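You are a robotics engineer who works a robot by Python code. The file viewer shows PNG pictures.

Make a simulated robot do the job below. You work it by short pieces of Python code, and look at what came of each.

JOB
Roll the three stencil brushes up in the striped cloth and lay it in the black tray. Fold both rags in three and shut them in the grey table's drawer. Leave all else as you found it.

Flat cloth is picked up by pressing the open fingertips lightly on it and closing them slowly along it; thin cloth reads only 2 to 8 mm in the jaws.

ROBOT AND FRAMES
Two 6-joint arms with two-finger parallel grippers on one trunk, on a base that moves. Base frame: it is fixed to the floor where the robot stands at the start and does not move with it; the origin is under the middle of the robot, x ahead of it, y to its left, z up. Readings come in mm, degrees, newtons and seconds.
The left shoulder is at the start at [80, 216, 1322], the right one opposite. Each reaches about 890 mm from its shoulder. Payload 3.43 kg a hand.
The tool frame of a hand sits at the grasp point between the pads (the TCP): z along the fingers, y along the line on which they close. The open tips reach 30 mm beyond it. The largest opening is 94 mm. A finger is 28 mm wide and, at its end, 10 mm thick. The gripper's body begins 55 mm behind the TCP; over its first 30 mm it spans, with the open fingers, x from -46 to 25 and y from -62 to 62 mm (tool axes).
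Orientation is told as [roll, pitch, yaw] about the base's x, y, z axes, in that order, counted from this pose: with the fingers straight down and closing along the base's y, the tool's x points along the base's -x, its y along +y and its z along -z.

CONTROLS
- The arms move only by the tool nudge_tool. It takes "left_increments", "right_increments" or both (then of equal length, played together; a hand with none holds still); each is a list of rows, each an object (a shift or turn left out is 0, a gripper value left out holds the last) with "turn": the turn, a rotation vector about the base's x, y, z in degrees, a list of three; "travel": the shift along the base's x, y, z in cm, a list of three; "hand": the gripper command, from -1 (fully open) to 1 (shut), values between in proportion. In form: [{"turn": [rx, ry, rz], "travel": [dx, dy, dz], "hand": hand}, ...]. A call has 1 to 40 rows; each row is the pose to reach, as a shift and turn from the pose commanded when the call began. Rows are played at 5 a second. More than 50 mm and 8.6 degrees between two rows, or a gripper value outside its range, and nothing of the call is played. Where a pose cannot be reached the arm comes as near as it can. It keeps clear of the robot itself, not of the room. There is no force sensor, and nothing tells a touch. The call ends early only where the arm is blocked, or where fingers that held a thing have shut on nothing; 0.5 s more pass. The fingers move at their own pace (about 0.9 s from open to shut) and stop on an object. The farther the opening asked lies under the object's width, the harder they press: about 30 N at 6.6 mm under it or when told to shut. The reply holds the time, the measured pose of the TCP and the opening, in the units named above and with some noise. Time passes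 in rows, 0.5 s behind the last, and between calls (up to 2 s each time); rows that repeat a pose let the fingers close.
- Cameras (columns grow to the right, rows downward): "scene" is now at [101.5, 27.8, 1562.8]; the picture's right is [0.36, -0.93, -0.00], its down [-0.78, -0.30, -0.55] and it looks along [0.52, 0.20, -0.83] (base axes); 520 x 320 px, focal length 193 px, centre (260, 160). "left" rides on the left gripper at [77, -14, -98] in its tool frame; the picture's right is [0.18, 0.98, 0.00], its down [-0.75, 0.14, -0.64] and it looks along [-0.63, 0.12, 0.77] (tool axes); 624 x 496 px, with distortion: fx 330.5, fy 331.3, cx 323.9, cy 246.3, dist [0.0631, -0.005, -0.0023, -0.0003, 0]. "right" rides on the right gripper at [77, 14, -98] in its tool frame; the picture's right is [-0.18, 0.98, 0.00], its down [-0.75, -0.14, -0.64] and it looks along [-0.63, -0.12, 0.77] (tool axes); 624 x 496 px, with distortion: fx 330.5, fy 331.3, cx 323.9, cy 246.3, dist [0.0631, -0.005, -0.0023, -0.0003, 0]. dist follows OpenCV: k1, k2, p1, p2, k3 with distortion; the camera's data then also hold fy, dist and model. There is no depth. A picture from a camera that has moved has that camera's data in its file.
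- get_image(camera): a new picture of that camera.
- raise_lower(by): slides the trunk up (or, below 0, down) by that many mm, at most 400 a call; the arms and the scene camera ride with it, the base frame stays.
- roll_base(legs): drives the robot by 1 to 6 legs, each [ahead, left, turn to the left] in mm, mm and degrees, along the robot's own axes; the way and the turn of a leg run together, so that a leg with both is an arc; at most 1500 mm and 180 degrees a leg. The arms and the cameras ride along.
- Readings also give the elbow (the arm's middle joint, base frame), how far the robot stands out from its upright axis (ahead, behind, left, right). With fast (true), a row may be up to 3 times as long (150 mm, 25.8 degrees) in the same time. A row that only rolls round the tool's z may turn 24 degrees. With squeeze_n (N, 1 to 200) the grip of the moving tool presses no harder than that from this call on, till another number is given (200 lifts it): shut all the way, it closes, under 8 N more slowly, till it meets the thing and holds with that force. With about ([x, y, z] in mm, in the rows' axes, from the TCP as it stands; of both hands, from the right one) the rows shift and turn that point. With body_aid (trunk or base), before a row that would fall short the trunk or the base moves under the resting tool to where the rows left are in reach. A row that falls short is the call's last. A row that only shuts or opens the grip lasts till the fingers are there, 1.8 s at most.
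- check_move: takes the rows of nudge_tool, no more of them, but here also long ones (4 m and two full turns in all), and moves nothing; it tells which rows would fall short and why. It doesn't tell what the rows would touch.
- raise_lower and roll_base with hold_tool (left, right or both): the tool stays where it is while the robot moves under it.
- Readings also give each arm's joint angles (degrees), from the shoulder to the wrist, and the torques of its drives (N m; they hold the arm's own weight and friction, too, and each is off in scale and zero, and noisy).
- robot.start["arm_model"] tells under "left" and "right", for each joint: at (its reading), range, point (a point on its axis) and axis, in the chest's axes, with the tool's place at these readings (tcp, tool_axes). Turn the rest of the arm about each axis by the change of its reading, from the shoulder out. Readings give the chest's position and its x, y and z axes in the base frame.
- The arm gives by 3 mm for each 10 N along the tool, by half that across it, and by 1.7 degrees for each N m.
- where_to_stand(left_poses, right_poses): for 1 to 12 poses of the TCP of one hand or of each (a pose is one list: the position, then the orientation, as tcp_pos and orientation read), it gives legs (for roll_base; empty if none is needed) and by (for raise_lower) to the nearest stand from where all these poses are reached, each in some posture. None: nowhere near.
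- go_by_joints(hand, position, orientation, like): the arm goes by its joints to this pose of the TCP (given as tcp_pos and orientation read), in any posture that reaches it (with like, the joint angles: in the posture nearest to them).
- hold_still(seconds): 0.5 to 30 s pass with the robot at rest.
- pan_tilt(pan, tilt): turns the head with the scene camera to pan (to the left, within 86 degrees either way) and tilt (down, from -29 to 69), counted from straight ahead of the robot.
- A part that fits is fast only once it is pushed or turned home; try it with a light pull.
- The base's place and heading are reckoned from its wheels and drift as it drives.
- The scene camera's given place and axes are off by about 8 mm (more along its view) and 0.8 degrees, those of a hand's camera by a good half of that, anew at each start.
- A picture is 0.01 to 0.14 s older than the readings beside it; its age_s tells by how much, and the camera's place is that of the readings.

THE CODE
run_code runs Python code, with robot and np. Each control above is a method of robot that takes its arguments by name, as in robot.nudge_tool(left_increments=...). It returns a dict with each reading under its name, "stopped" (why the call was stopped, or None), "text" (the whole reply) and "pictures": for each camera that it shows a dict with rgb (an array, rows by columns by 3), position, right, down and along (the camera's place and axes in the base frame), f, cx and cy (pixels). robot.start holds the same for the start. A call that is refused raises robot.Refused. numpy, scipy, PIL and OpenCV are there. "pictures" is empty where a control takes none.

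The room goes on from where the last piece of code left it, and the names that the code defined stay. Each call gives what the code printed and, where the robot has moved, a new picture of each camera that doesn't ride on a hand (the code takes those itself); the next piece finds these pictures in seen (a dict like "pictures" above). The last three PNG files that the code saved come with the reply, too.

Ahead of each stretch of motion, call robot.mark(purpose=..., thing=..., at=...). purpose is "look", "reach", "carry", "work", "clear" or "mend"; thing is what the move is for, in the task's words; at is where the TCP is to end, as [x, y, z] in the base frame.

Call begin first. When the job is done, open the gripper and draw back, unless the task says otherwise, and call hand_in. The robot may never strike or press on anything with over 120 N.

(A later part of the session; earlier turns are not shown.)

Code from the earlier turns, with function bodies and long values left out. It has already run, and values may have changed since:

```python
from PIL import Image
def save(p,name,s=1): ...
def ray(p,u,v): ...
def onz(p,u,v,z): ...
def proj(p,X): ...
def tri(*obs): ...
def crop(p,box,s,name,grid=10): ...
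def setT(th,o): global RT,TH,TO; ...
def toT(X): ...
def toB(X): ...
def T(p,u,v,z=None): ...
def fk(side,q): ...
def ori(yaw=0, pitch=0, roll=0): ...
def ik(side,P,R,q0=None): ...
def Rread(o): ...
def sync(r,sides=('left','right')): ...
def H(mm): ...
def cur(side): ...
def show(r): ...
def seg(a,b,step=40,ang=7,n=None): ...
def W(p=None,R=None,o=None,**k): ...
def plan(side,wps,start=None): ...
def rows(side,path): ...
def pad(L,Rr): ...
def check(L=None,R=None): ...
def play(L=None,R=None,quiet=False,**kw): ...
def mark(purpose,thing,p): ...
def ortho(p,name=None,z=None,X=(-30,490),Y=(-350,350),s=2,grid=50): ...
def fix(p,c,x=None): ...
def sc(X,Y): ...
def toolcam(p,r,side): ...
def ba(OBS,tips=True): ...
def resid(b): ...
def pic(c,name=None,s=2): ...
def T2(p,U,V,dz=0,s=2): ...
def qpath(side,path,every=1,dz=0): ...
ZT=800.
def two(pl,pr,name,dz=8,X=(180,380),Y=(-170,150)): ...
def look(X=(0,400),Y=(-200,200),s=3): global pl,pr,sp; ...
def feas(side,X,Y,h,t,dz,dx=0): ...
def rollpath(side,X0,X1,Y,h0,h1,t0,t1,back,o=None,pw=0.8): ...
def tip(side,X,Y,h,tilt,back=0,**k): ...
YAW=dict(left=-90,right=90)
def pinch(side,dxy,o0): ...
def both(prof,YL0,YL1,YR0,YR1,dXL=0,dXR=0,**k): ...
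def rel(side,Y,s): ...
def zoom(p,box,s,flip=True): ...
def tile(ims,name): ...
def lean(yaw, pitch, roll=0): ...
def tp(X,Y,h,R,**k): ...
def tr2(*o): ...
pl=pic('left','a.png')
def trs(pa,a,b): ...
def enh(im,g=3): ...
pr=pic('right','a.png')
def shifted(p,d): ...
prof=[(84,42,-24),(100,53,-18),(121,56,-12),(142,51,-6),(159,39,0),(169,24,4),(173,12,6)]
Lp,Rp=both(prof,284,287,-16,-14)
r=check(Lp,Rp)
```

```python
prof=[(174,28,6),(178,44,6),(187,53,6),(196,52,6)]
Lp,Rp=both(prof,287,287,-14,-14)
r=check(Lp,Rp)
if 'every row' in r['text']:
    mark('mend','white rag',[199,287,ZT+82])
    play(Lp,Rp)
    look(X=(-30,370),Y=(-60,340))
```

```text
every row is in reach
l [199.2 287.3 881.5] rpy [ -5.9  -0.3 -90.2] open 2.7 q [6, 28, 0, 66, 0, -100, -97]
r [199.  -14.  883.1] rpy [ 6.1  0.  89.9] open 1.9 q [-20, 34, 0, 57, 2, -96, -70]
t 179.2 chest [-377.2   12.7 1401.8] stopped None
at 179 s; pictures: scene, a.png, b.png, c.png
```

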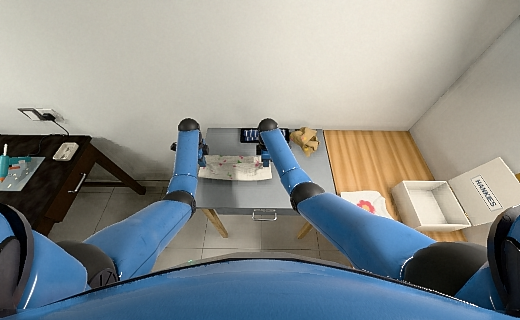

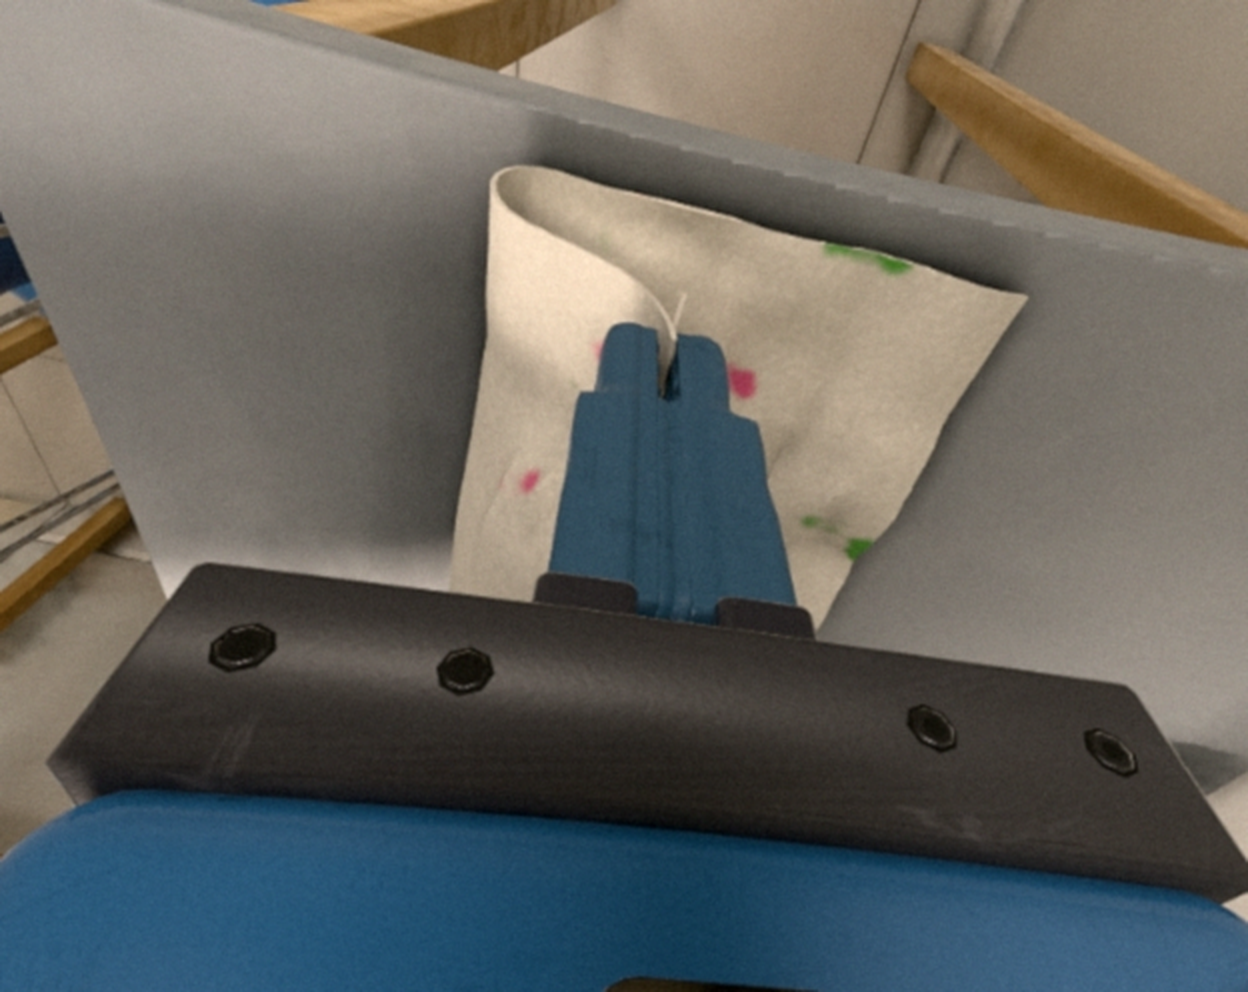

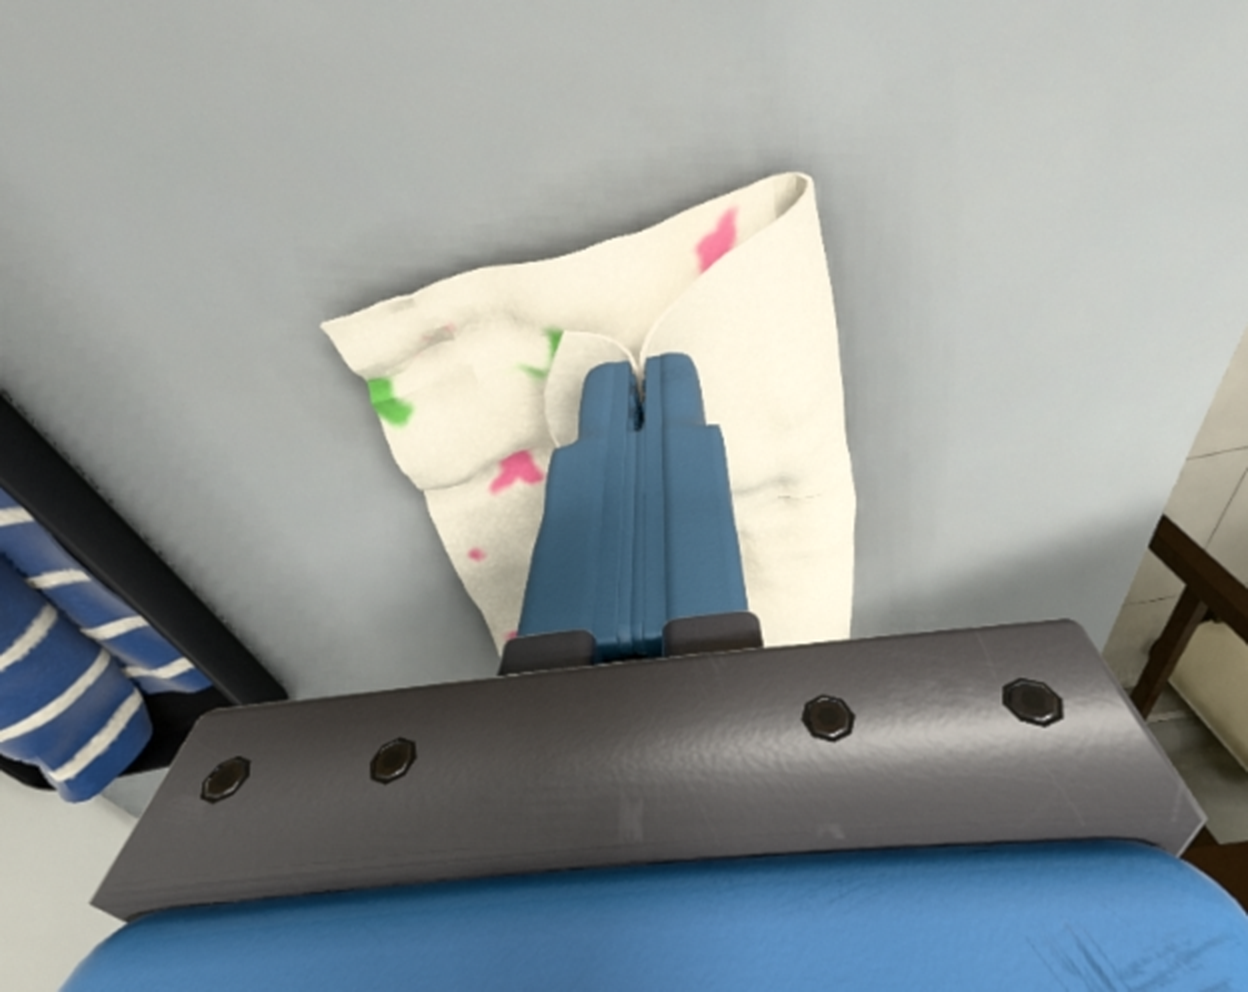

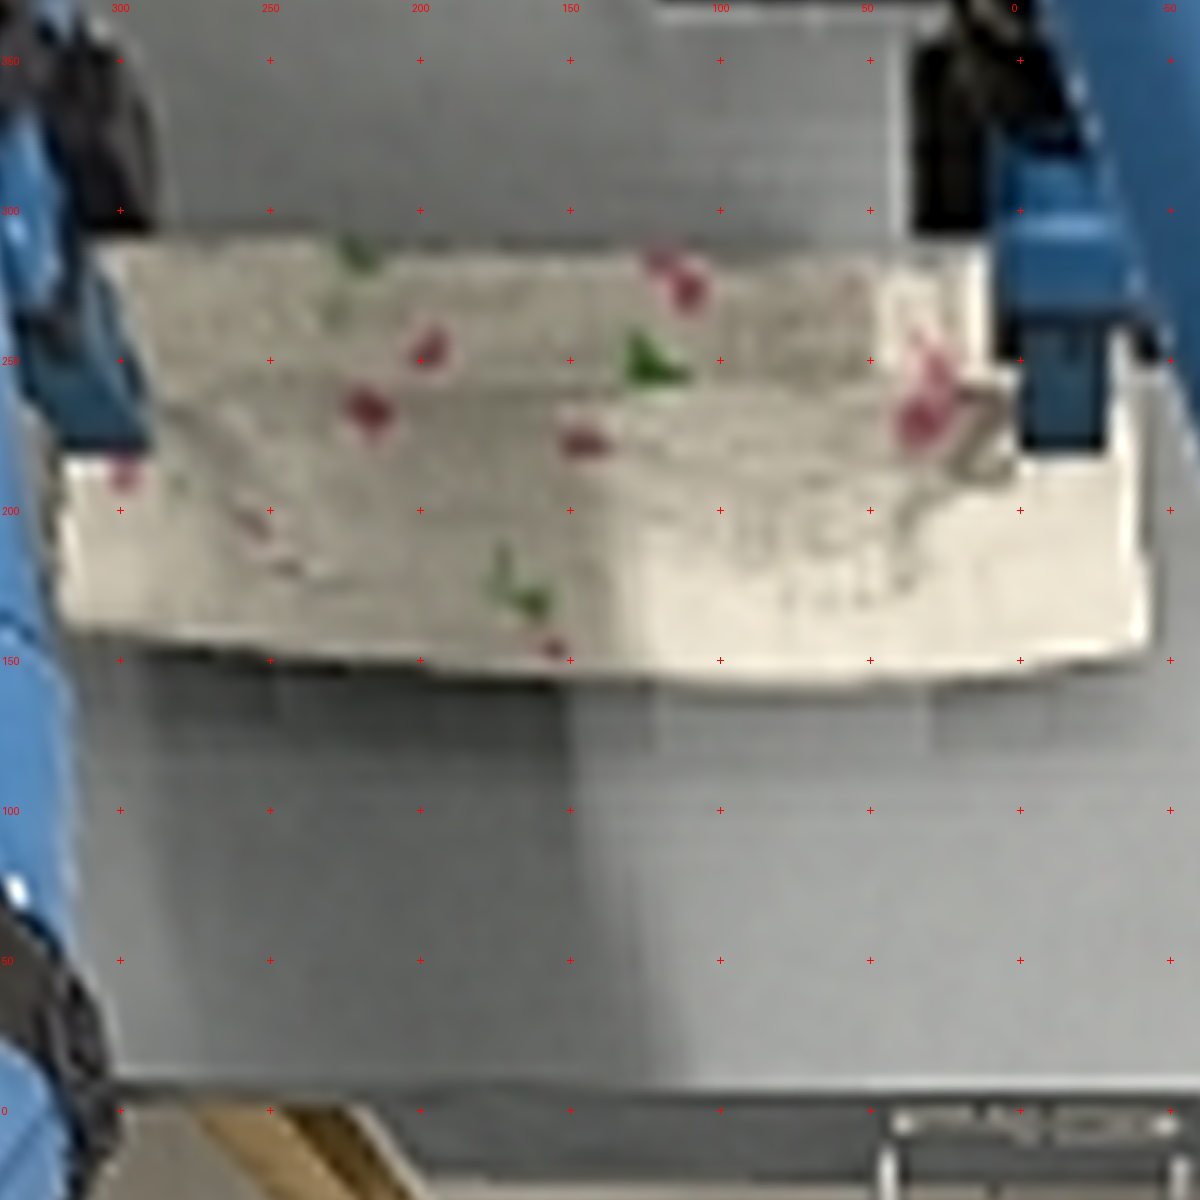

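```python
prof=[(190,42,6),(183,31,6),(176,20,6),(169,10,6)]
Lp,Rp=both(prof,287,287,-14,-14)
r=check(Lp,Rp)
if 'every row' in r['text']:
    mark('work','white rag',[172,287,ZT+40])
    play(Lp,Rp)
    look(X=(-30,370),Y=(-60,340))
```

```text
every row is in reach
l [171.6 287.2 839.9] rpy [ -5.9  -0.3 -90.2] open 2.7 q [6, 23, 0, 66, 0, -95, -97]
r [172.1 -13.7 840.2] rpy [ 6.1  0.  90. ] open 1.9 q [-21, 30, 0, 56, 2, -91, -69]
t 180.6 chest [-377.2   12.7 1401.9] stopped None
at 181 s; pictures: scene, a.png, b.png, c.png
```

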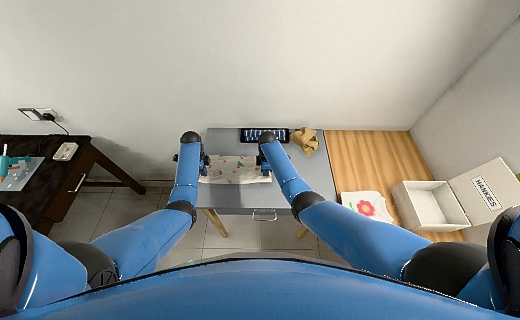

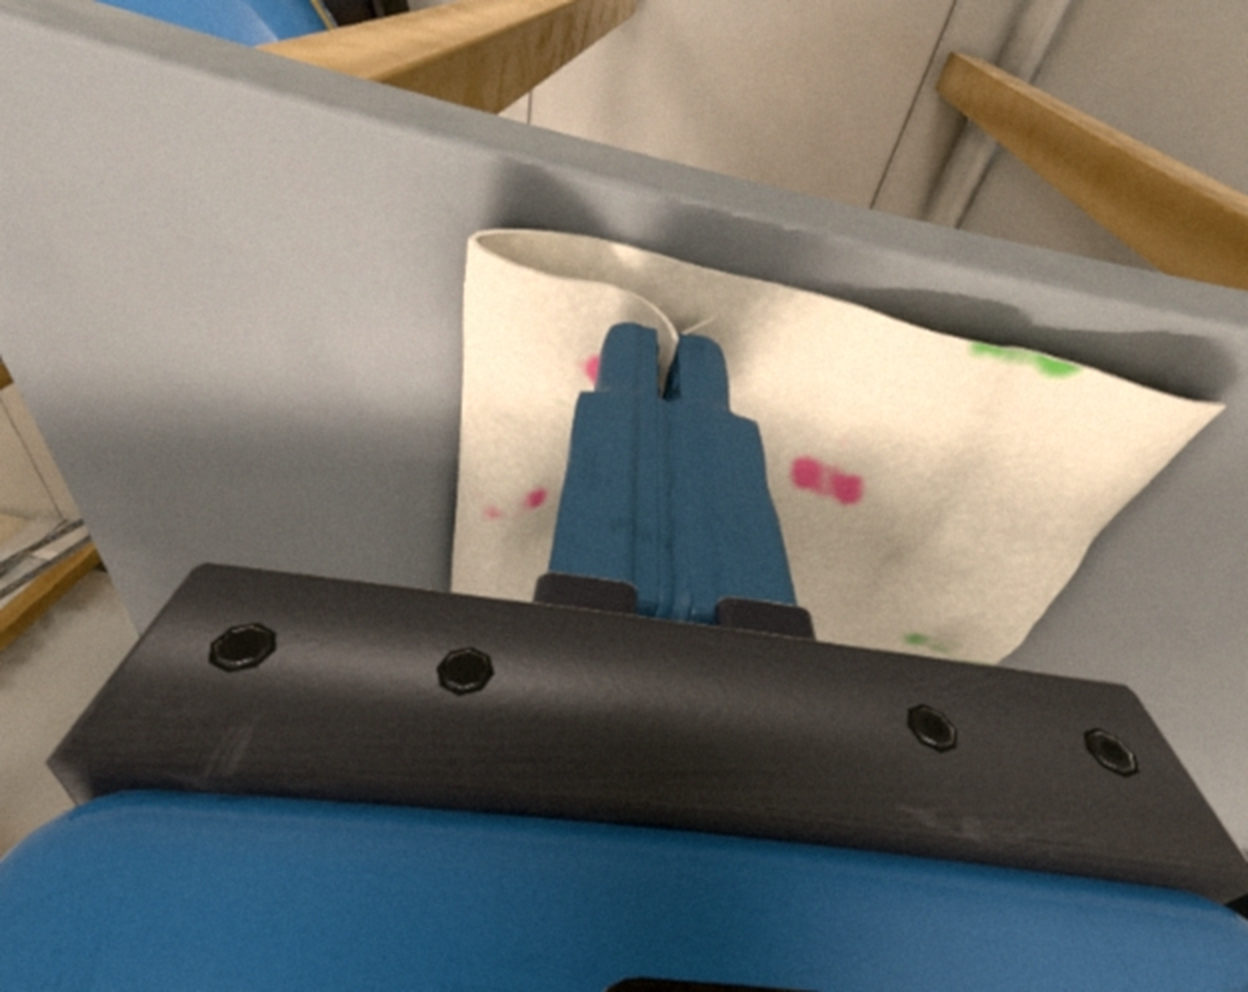

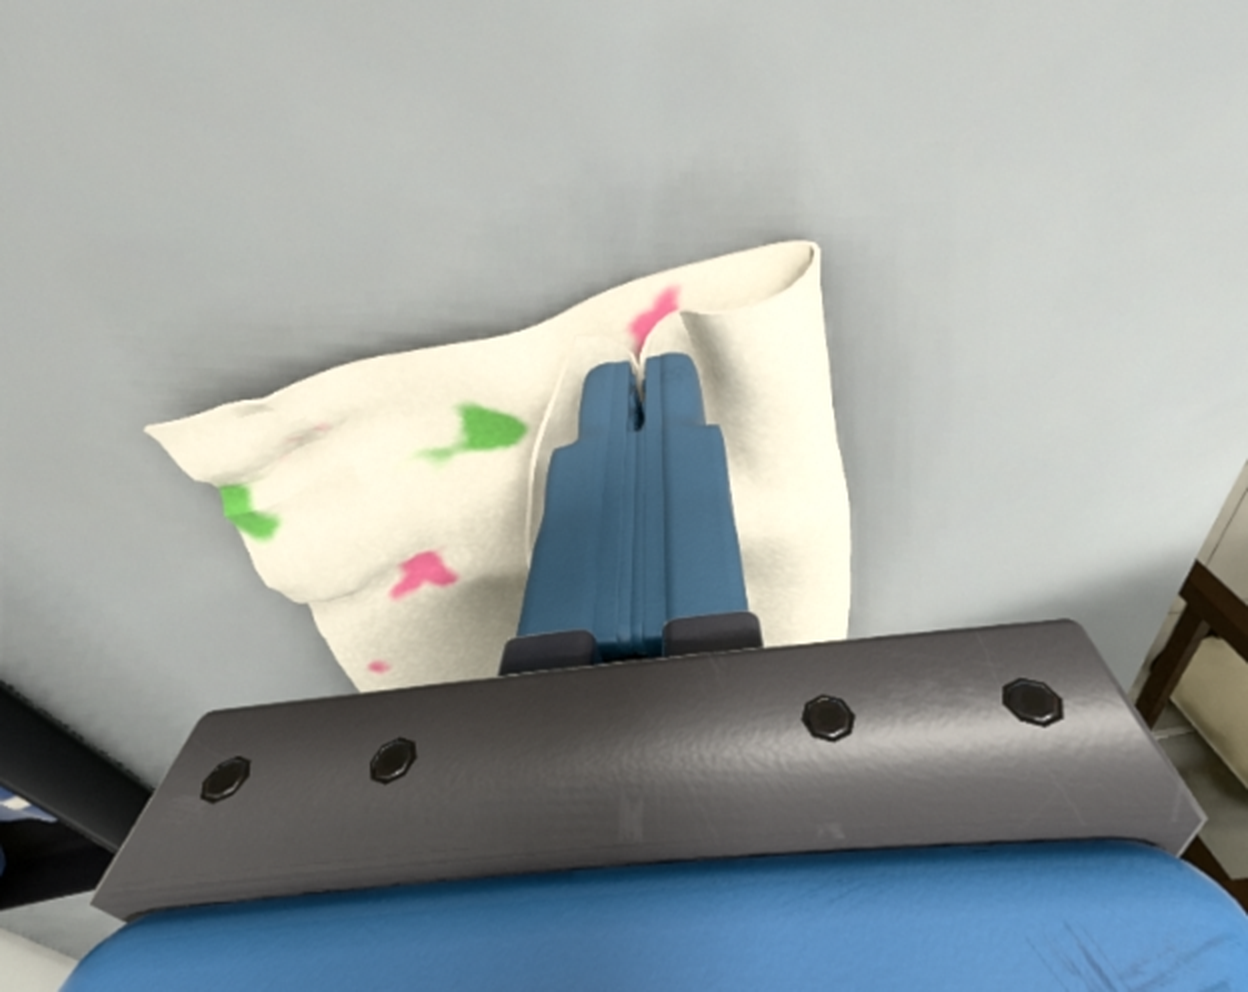

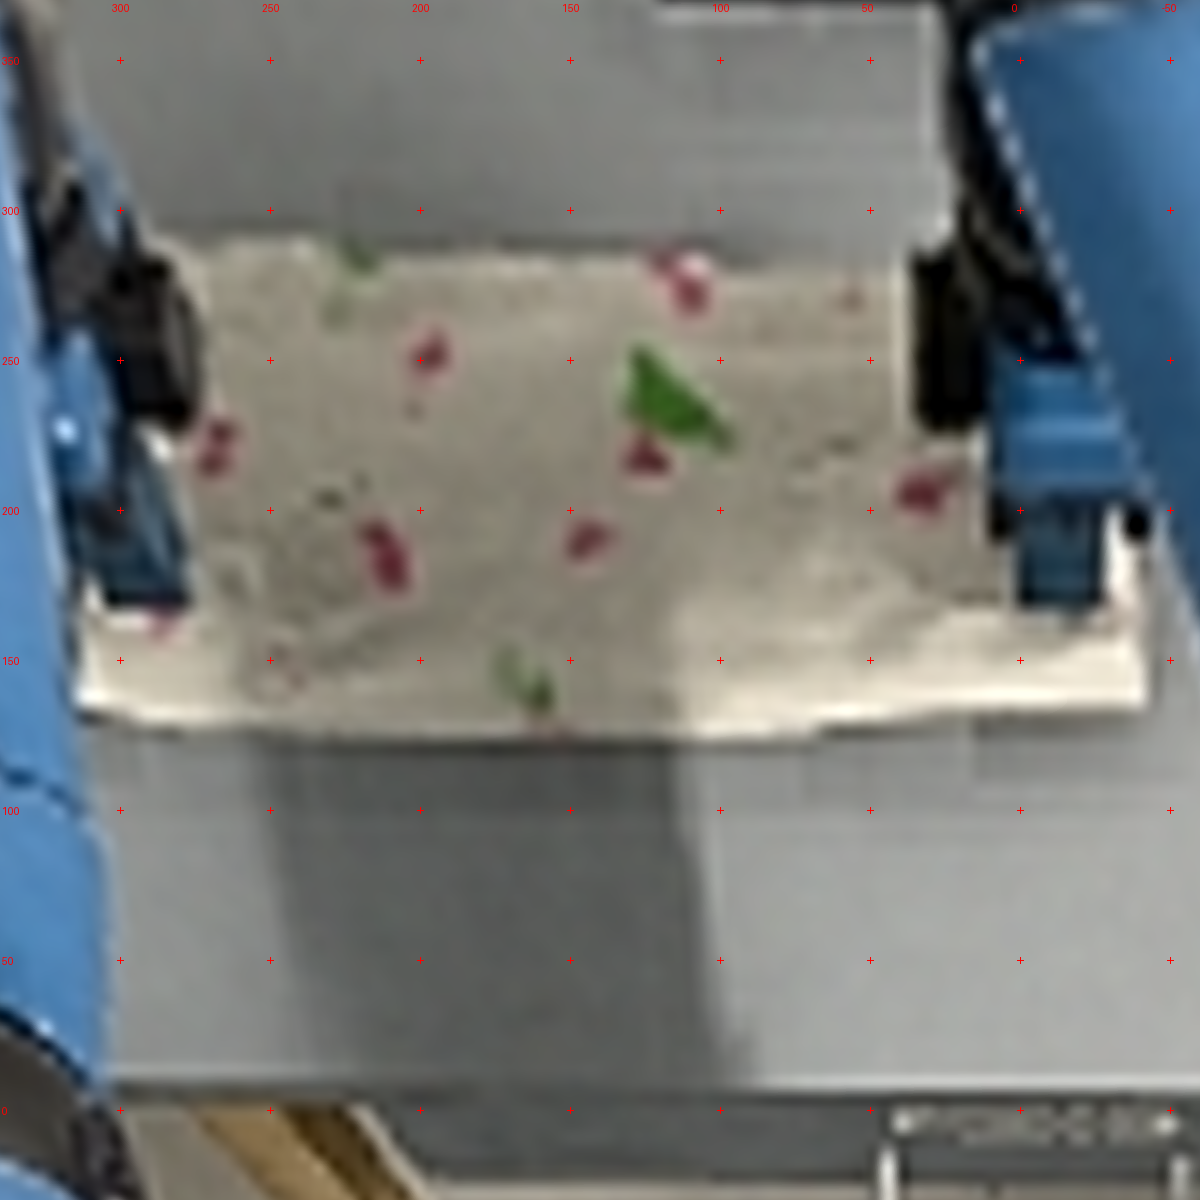

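```python
prof=[(165,22,4),(156,29,2),(150,25,0),(149,16,0),(151,9,0)]
Lp,Rp=both(prof,287,287,-14,-14,dXR=-2)
r=check(Lp,Rp)
if 'every row' in r['text']:
    mark('work','white rag',[151,287,ZT+39])
    play(Lp,Rp)
    look(X=(-30,370),Y=(-60,340))
```

```text
every row is in reach
l [150.8 287.4 838.9] rpy [  0.   -0.2 -90.2] open 2.7 q [7, 16, 0, 78, 0, -93, -98]
r [148.6 -13.8 839.6] rpy [ 0.4 -0.1 89.9] open 1.9 q [-23, 21, 0, 70, 0, -91, -67]
t 182.8 chest [-376.6   12.8 1401.8] stopped None
at 183 s; pictures: scene, a.png, b.png, c.png
```

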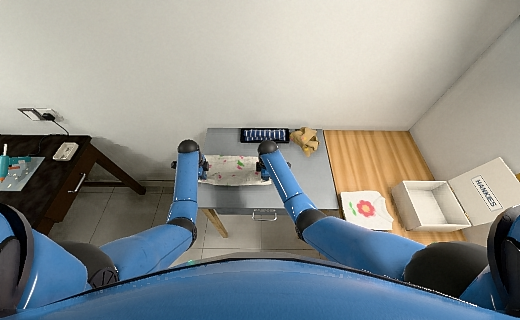

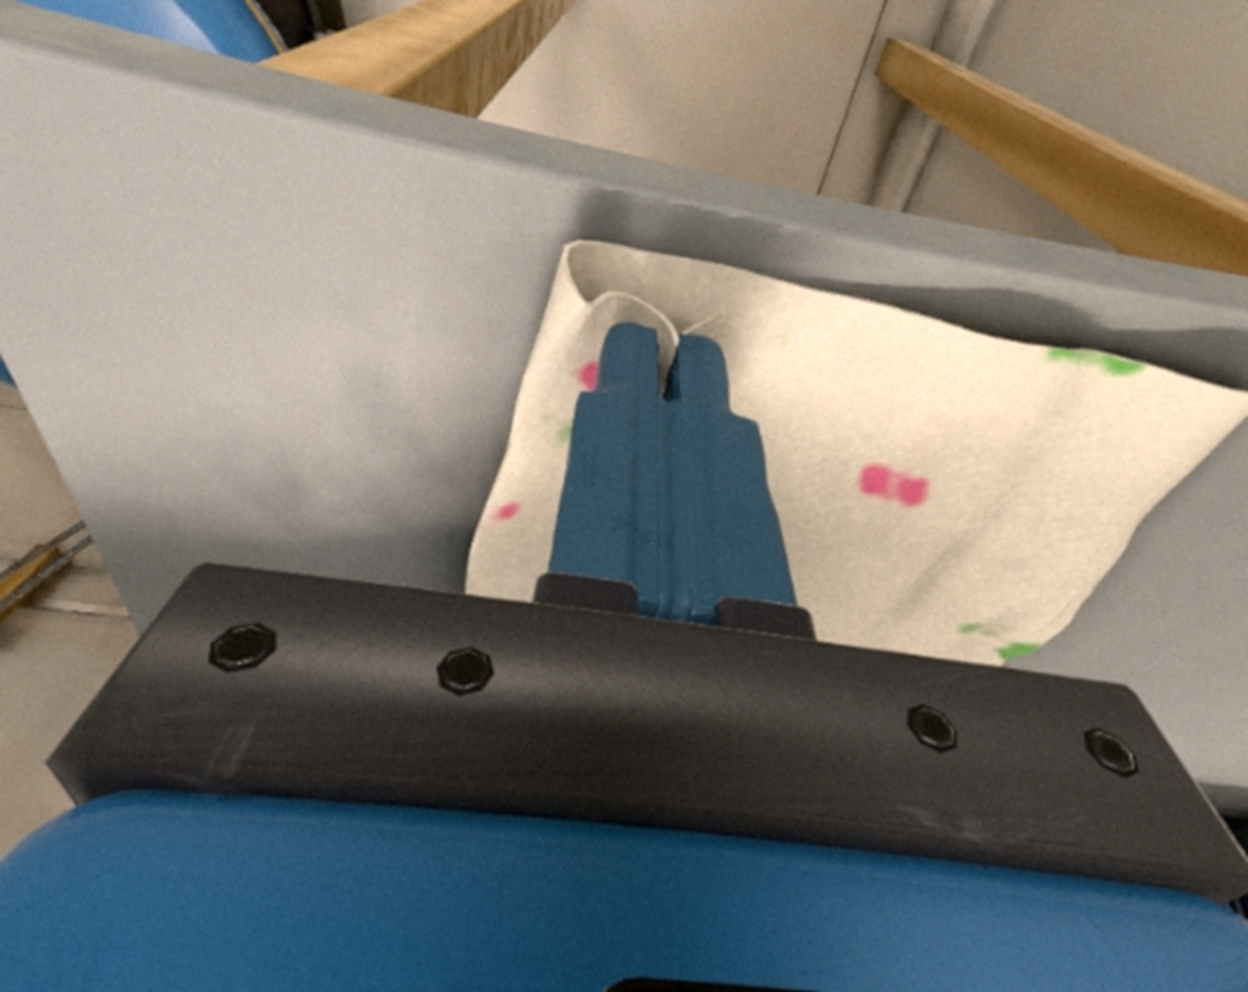

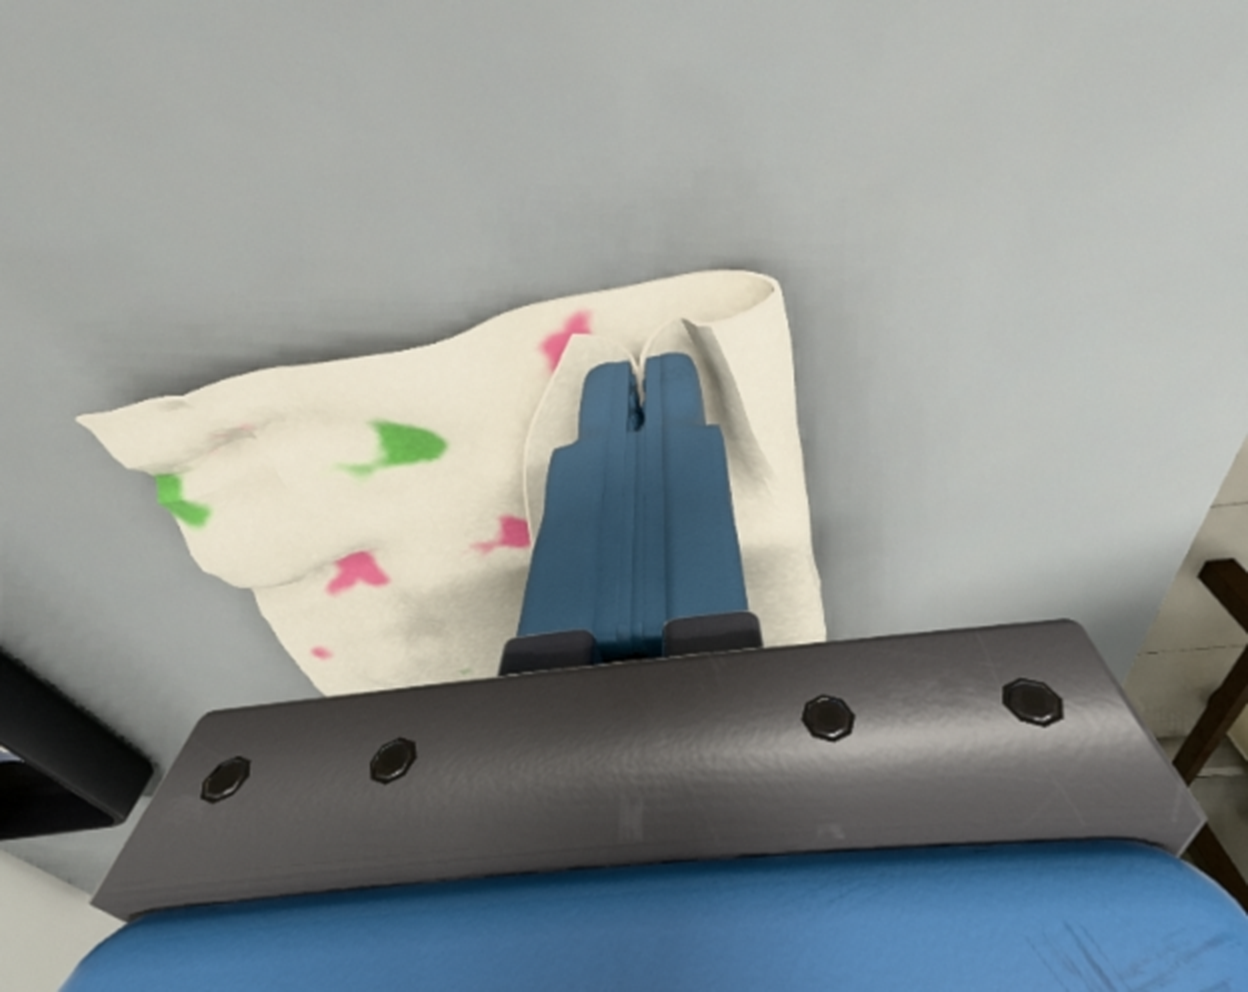

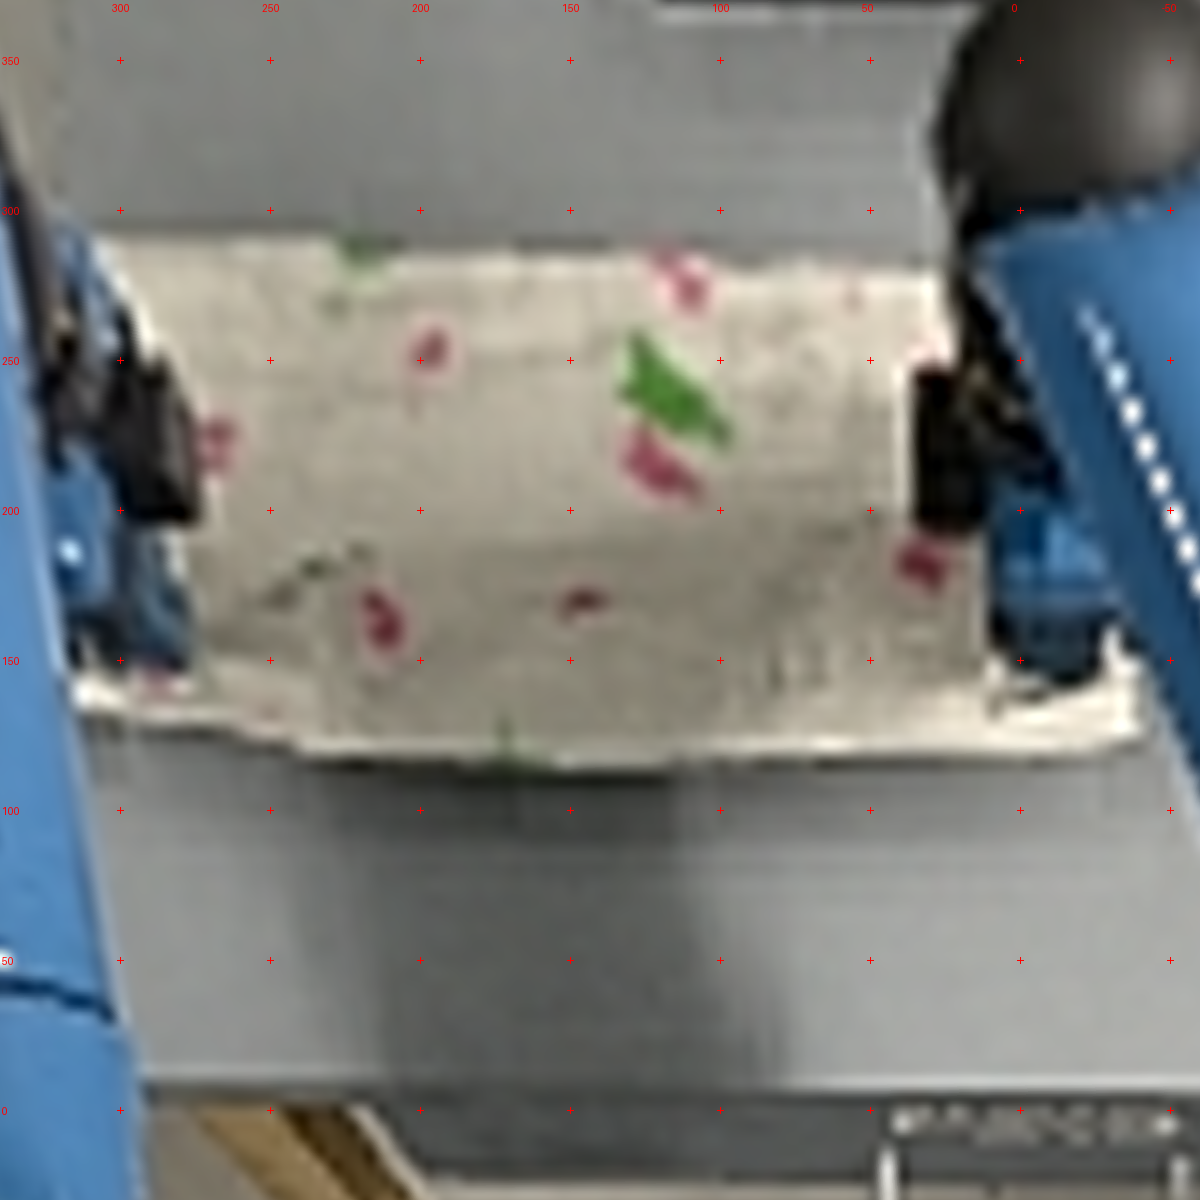

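```python
print(T2(pl,1245,395,2),T2(pr,77,418,6))
def rel(side,Y,Y2,X2,t):
    yaw=YAW[side]
    w=[tip(side,158,Y,9,0,o=14,n=1),tip(side,168,Y,9,0,o=26,n=1),tip(side,180,Y,9,0,o=30,n=1),tip(side,194,Y,10,0,o=32,n=1),tip(side,206,Y,20,0,o=36,n=1),tip(side,214,Y,40,0,o=40,n=1),
       tp(X2-10,Y2,50,lean(0,t),o=42,n=6,ang=20)]
    return plan(side,w)
for t in (-5,-10,-15):
    Lp=rel('left',287,283,282,t);Rp=rel('right',-14,-10,276,t)
    L2=plan('left',[tp(282,283,-1,lean(0,t),n=2)],start=Lp[-1]);R2=plan('right',[tp(276,-10,-1,lean(0,t),n=2)],start=Rp[-1])
    try:
        r=check(Lp+L2,Rp+R2);print(t)
    except Exception as e: print(t,e)
```

```text
[280.6 305.1 802. ] [274.1 -34.  806. ]
right hand would fall short: row 14 (row 14: the arm is stretched; short by 7.0 mm and 0.0 degrees; the last pose is in reach with the trunk moved by -150.0 mm; with body_aid the robot looks for a place from which the rows are in reach)
-5
every row is in reach
-10
every row is in reach
-15
at 183 s; pictures: scene
```

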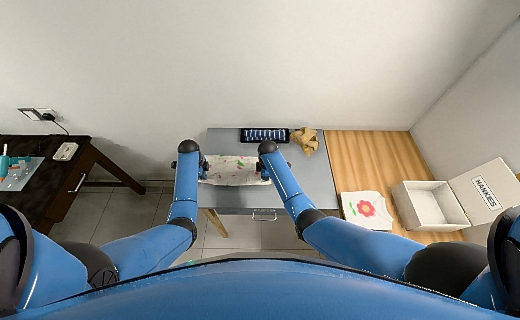

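```python
def rel(side,Y,Y2,X2,t):
    w=[tip(side,158,Y,9,0,o=14,n=1),tip(side,168,Y,9,0,o=26,n=1),tip(side,180,Y,9,0,o=30,n=1),tip(side,194,Y,10,0,o=32,n=1),tip(side,206,Y,22,0,o=36,n=1),
       tp(216,Y,45,lean(YAW[side]*0.83,-2),o=40,n=2),tp(X2-6,Y2,50,lean(0,t),o=42,n=9)]
    return plan(side,w)
Lp=rel('left',287,280,280,-10);Rp=rel('right',-14,-8,274,-10)
r=check(Lp,Rp)
if 'every row' in r['text']:
    mark('clear','white rag',[206,287,ZT+52])
    play(Lp[:5],Rp[:5],quiet=True)
    mark('reach','white rag',[269,280,ZT+80])
    play(Lp[5:],Rp[5:])
    look(X=(-30,370),Y=(-60,340))
```

```text
every row is in reach
l [269.3 280.6 879.4] rpy [-0.1 -9.9 -0.2] open 42.7 q [5, 30, 0, 61, 1, -82, -6]
r [262.5  -8.  879.8] rpy [ 0.3 -9.9 -0.1] open 40.2 q [-20, 36, 0, 53, -3, -79, 21]
t 187.1 chest [-376.7   12.7 1401.8] stopped None
at 187 s; pictures: scene, a.png, b.png, c.png
```

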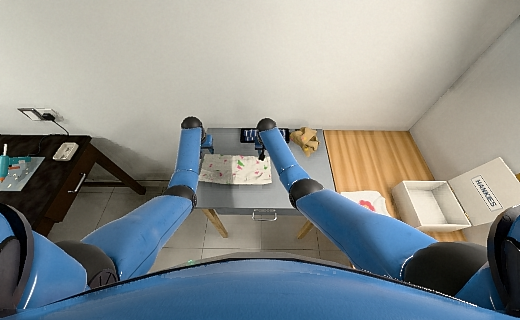

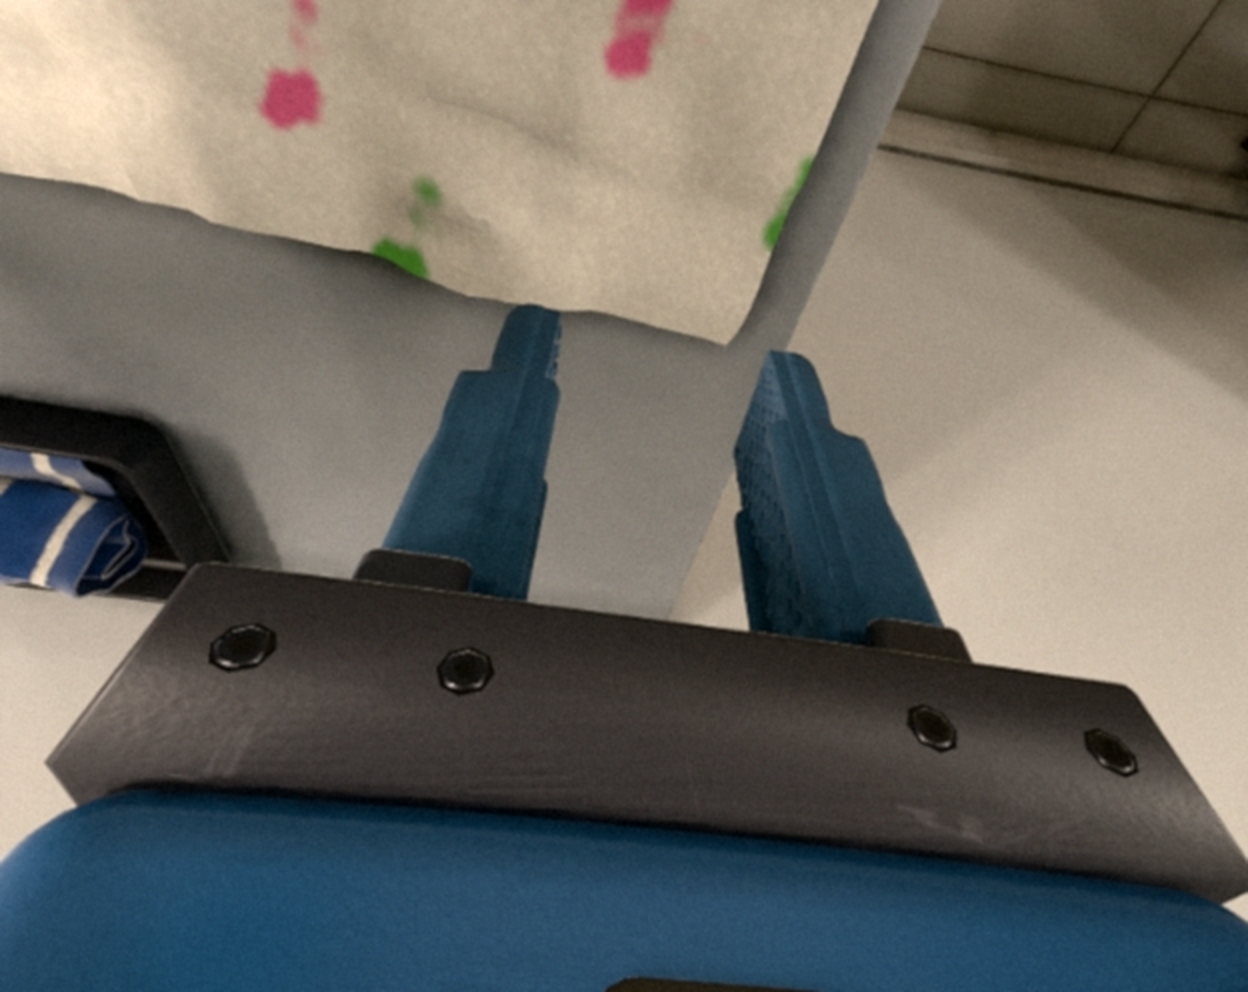

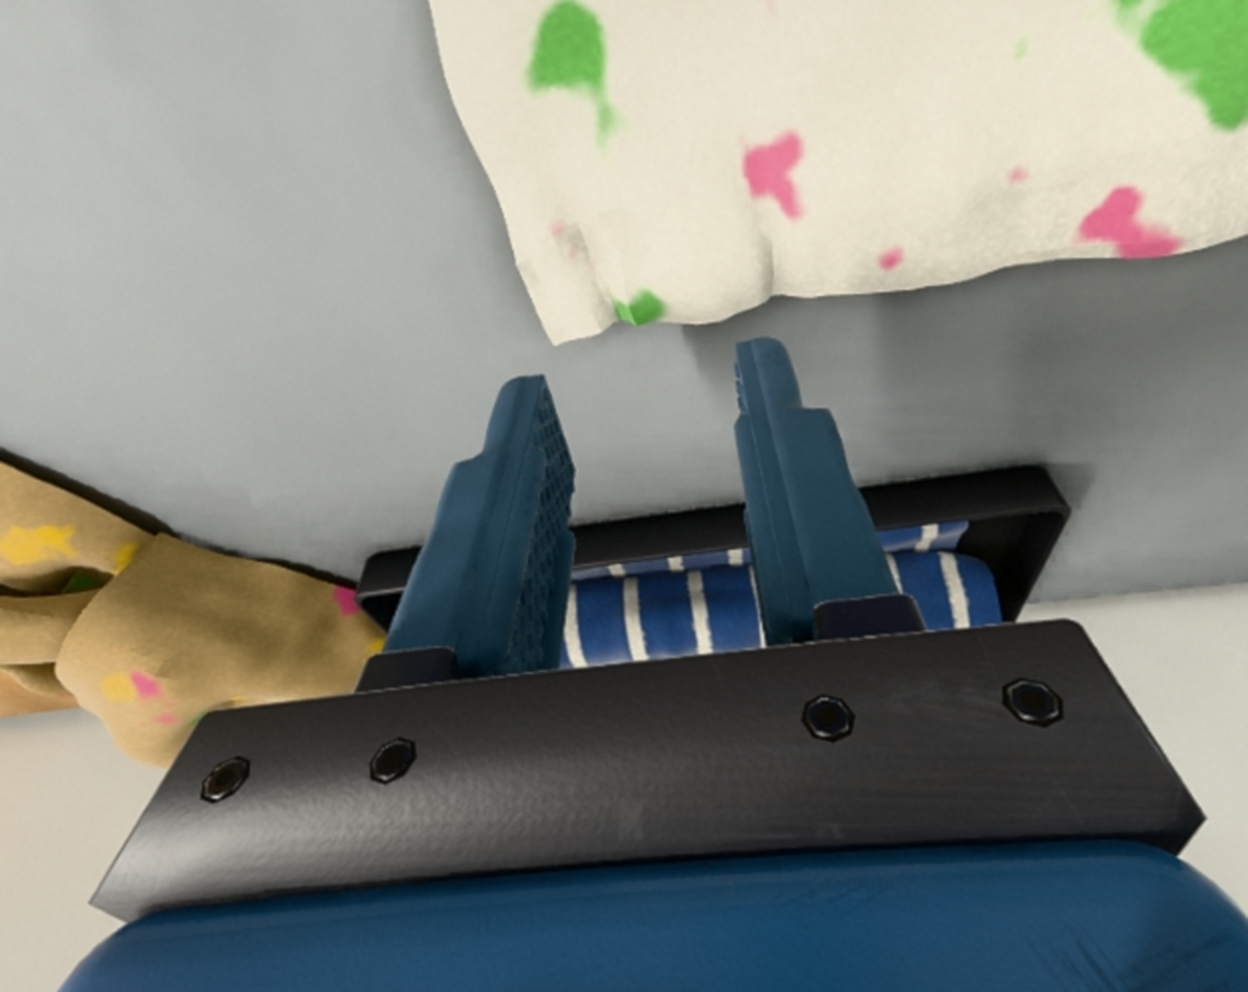

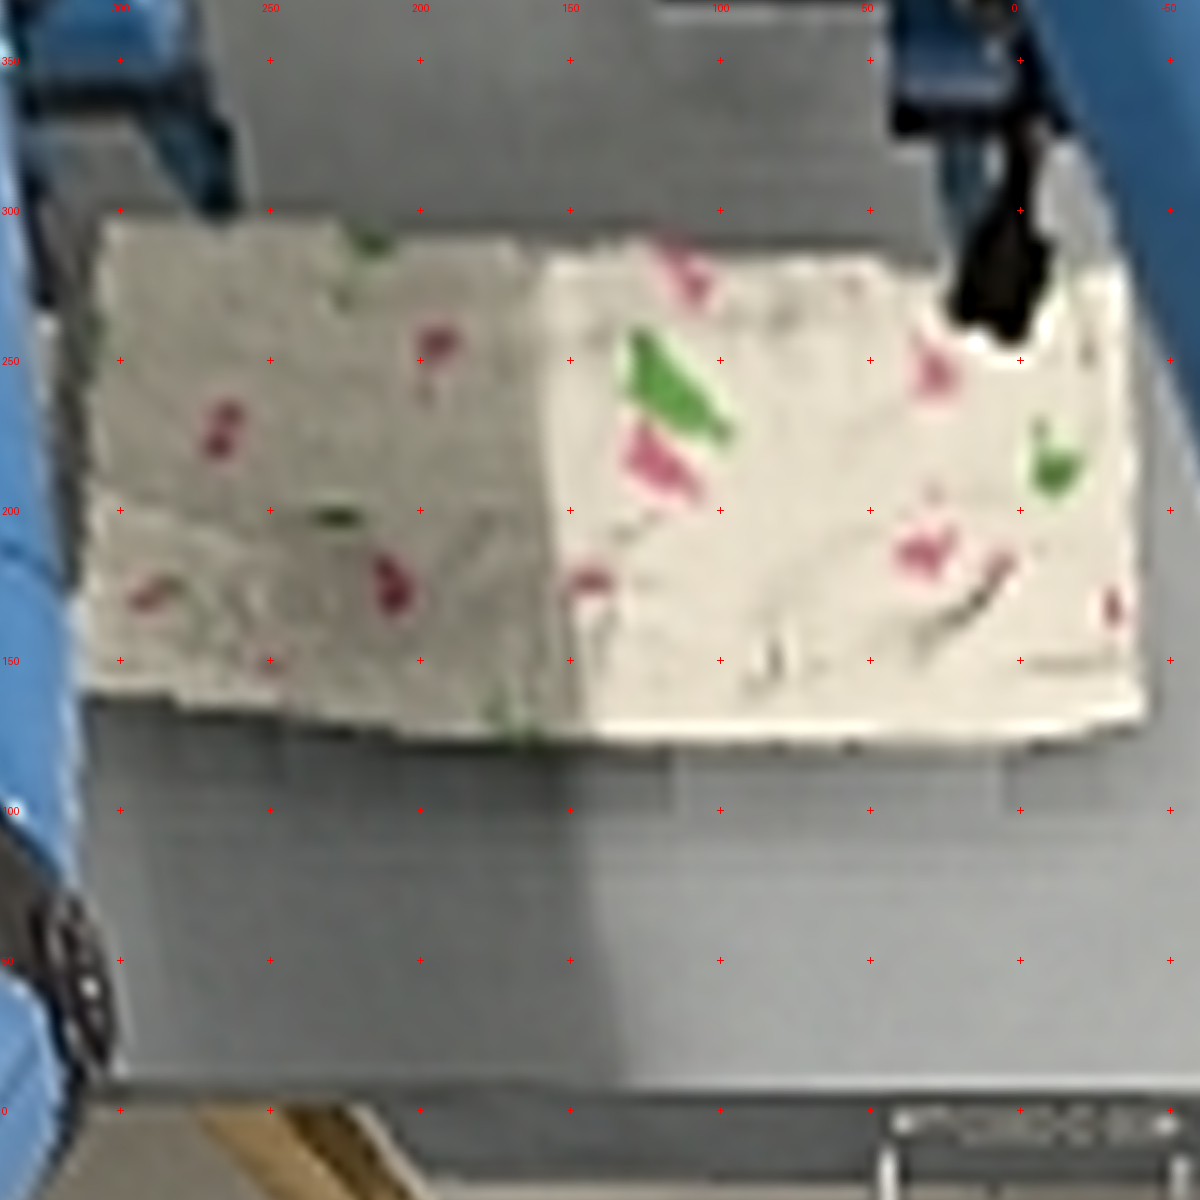

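```python
two(pl,pr,'a.png',3,(170,330),(-60,340)) if False else None
a=ortho(pl,None,z=ZT+3,X=(170,330),Y=(160,340),s=4,grid=20);b=ortho(pr,None,z=ZT+3,X=(170,330),Y=(-70,110),s=4,grid=20)
im=Image.new('RGB',(a.width+b.width,a.height));im.paste(a,(0,0));im.paste(b,(a.width,0));im.save('a.png')
ims=[pic('scene') for _ in range(6)]
avg=dict(ims[0]);avg['rgb']=np.mean([i['rgb'].astype(float) for i in ims],0).round().astype('u1')
Image.fromarray(avg['rgb'][145:195,192:280]).resize((1408,800),Image.LANCZOS).save('b.png')
print(T2(pl,728,345,3),T2(pr,556,345,3))
```

```text
[294.2 304.5 803. ] [279.6 -36.2 803. ]
at 187 s; pictures: a.png, b.png
```

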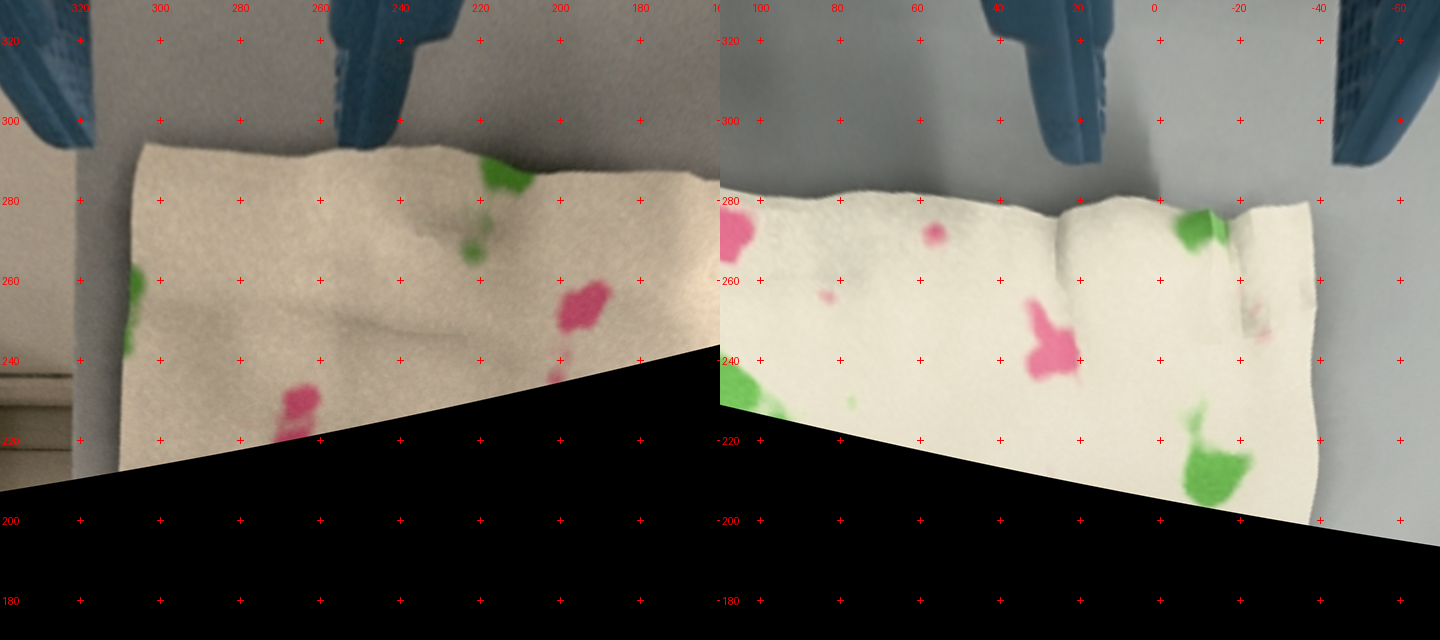

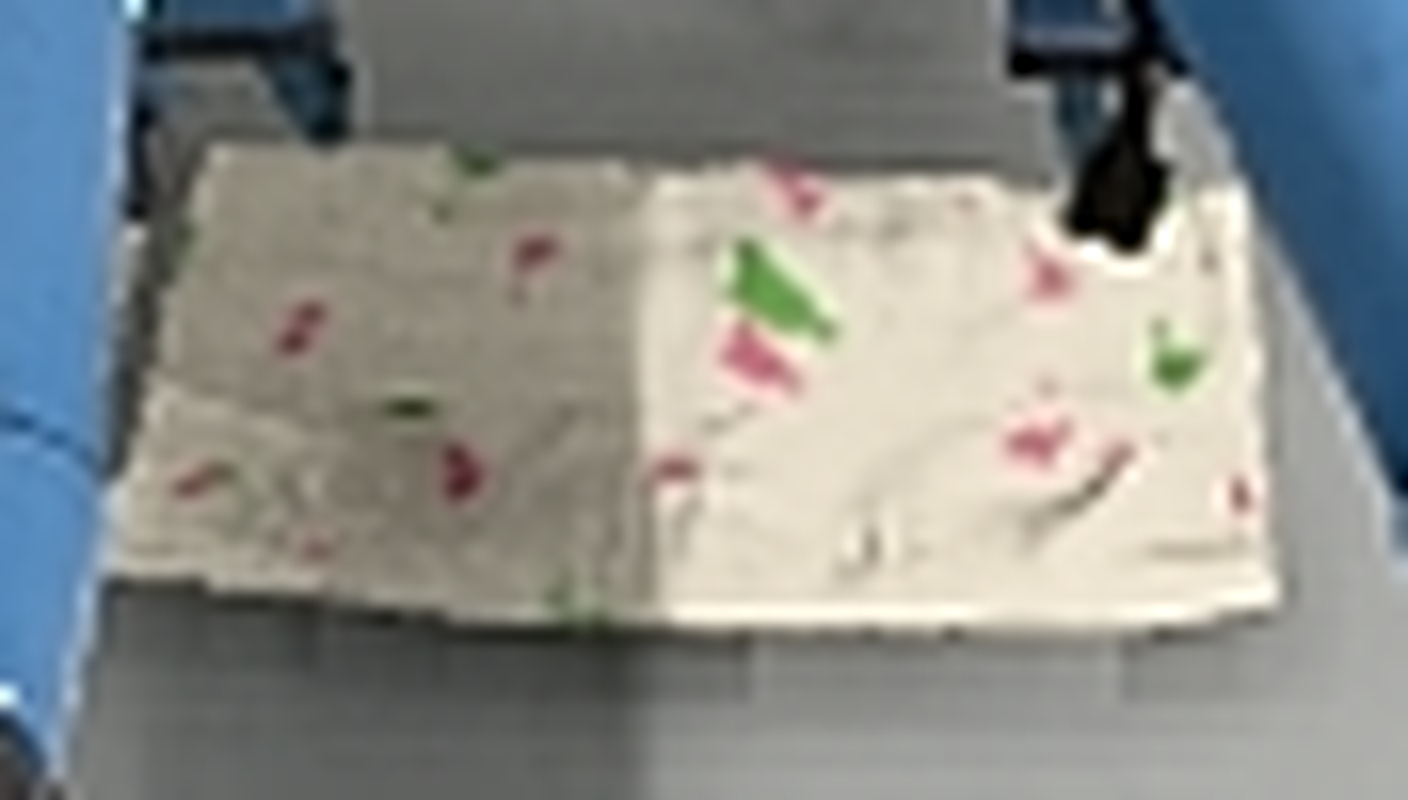

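```python
def nc(X,Y,h,t,yaw=0,**k):
    R=lean(yaw,t);c=np.array([X,Y,h])-14*R[:,0];return tp(c[0],c[1],c[2],R,**k)
Lp=plan('left',[nc(277,278.5,12,-10,o=39,n=2),nc(277,278.5,3,-10,n=1),nc(277,278.5,-2,-10,n=1)])
Rp=plan('right',[nc(263,-10,12,-10,o=39,n=2),nc(263,-10,3,-10,n=1),nc(263,-10,-2,-10,n=1)])
r=check(Lp,Rp)
if 'every row' in r['text']:
    mark('reach','white rag',Lp[-1][0])
    play(Lp,Rp)
    mark('work','white rag',Lp[-1][0]+[0,-19,0])
    play(pinch('left',(0,-19),39),pinch('right',(0,19),39),squeeze_n=20)
    look(X=(-30,370),Y=(-60,340))
```

```text
every row is in reach
l [286.2 278.4 833.7] rpy [ -0.  -10.   -0.2] open 37.0 q [5, 37, 0, 41, 1, -68, -6]
r [271.3 -10.4 833.3] rpy [  0.3 -10.    0.1] open 37.5 q [-19, 42, 0, 32, -4, -64, 21]
t 188.4 chest [-378.5   12.3 1402. ] stopped None
l [286.  260.4 833.8] rpy [ -0.  -10.3  -0. ] open 2.4 q [3, 36, 0, 42, 1, -69, -4]
r [271.6   8.8 833.3] rpy [  0.1 -10.1  -0. ] open 2.4 q [-21, 46, 0, 24, -4, -61, 23]
t 190.9 chest [-378.6   12.4 1401.9] stopped None
at 191 s; pictures: scene, a.png, b.png, c.png
```

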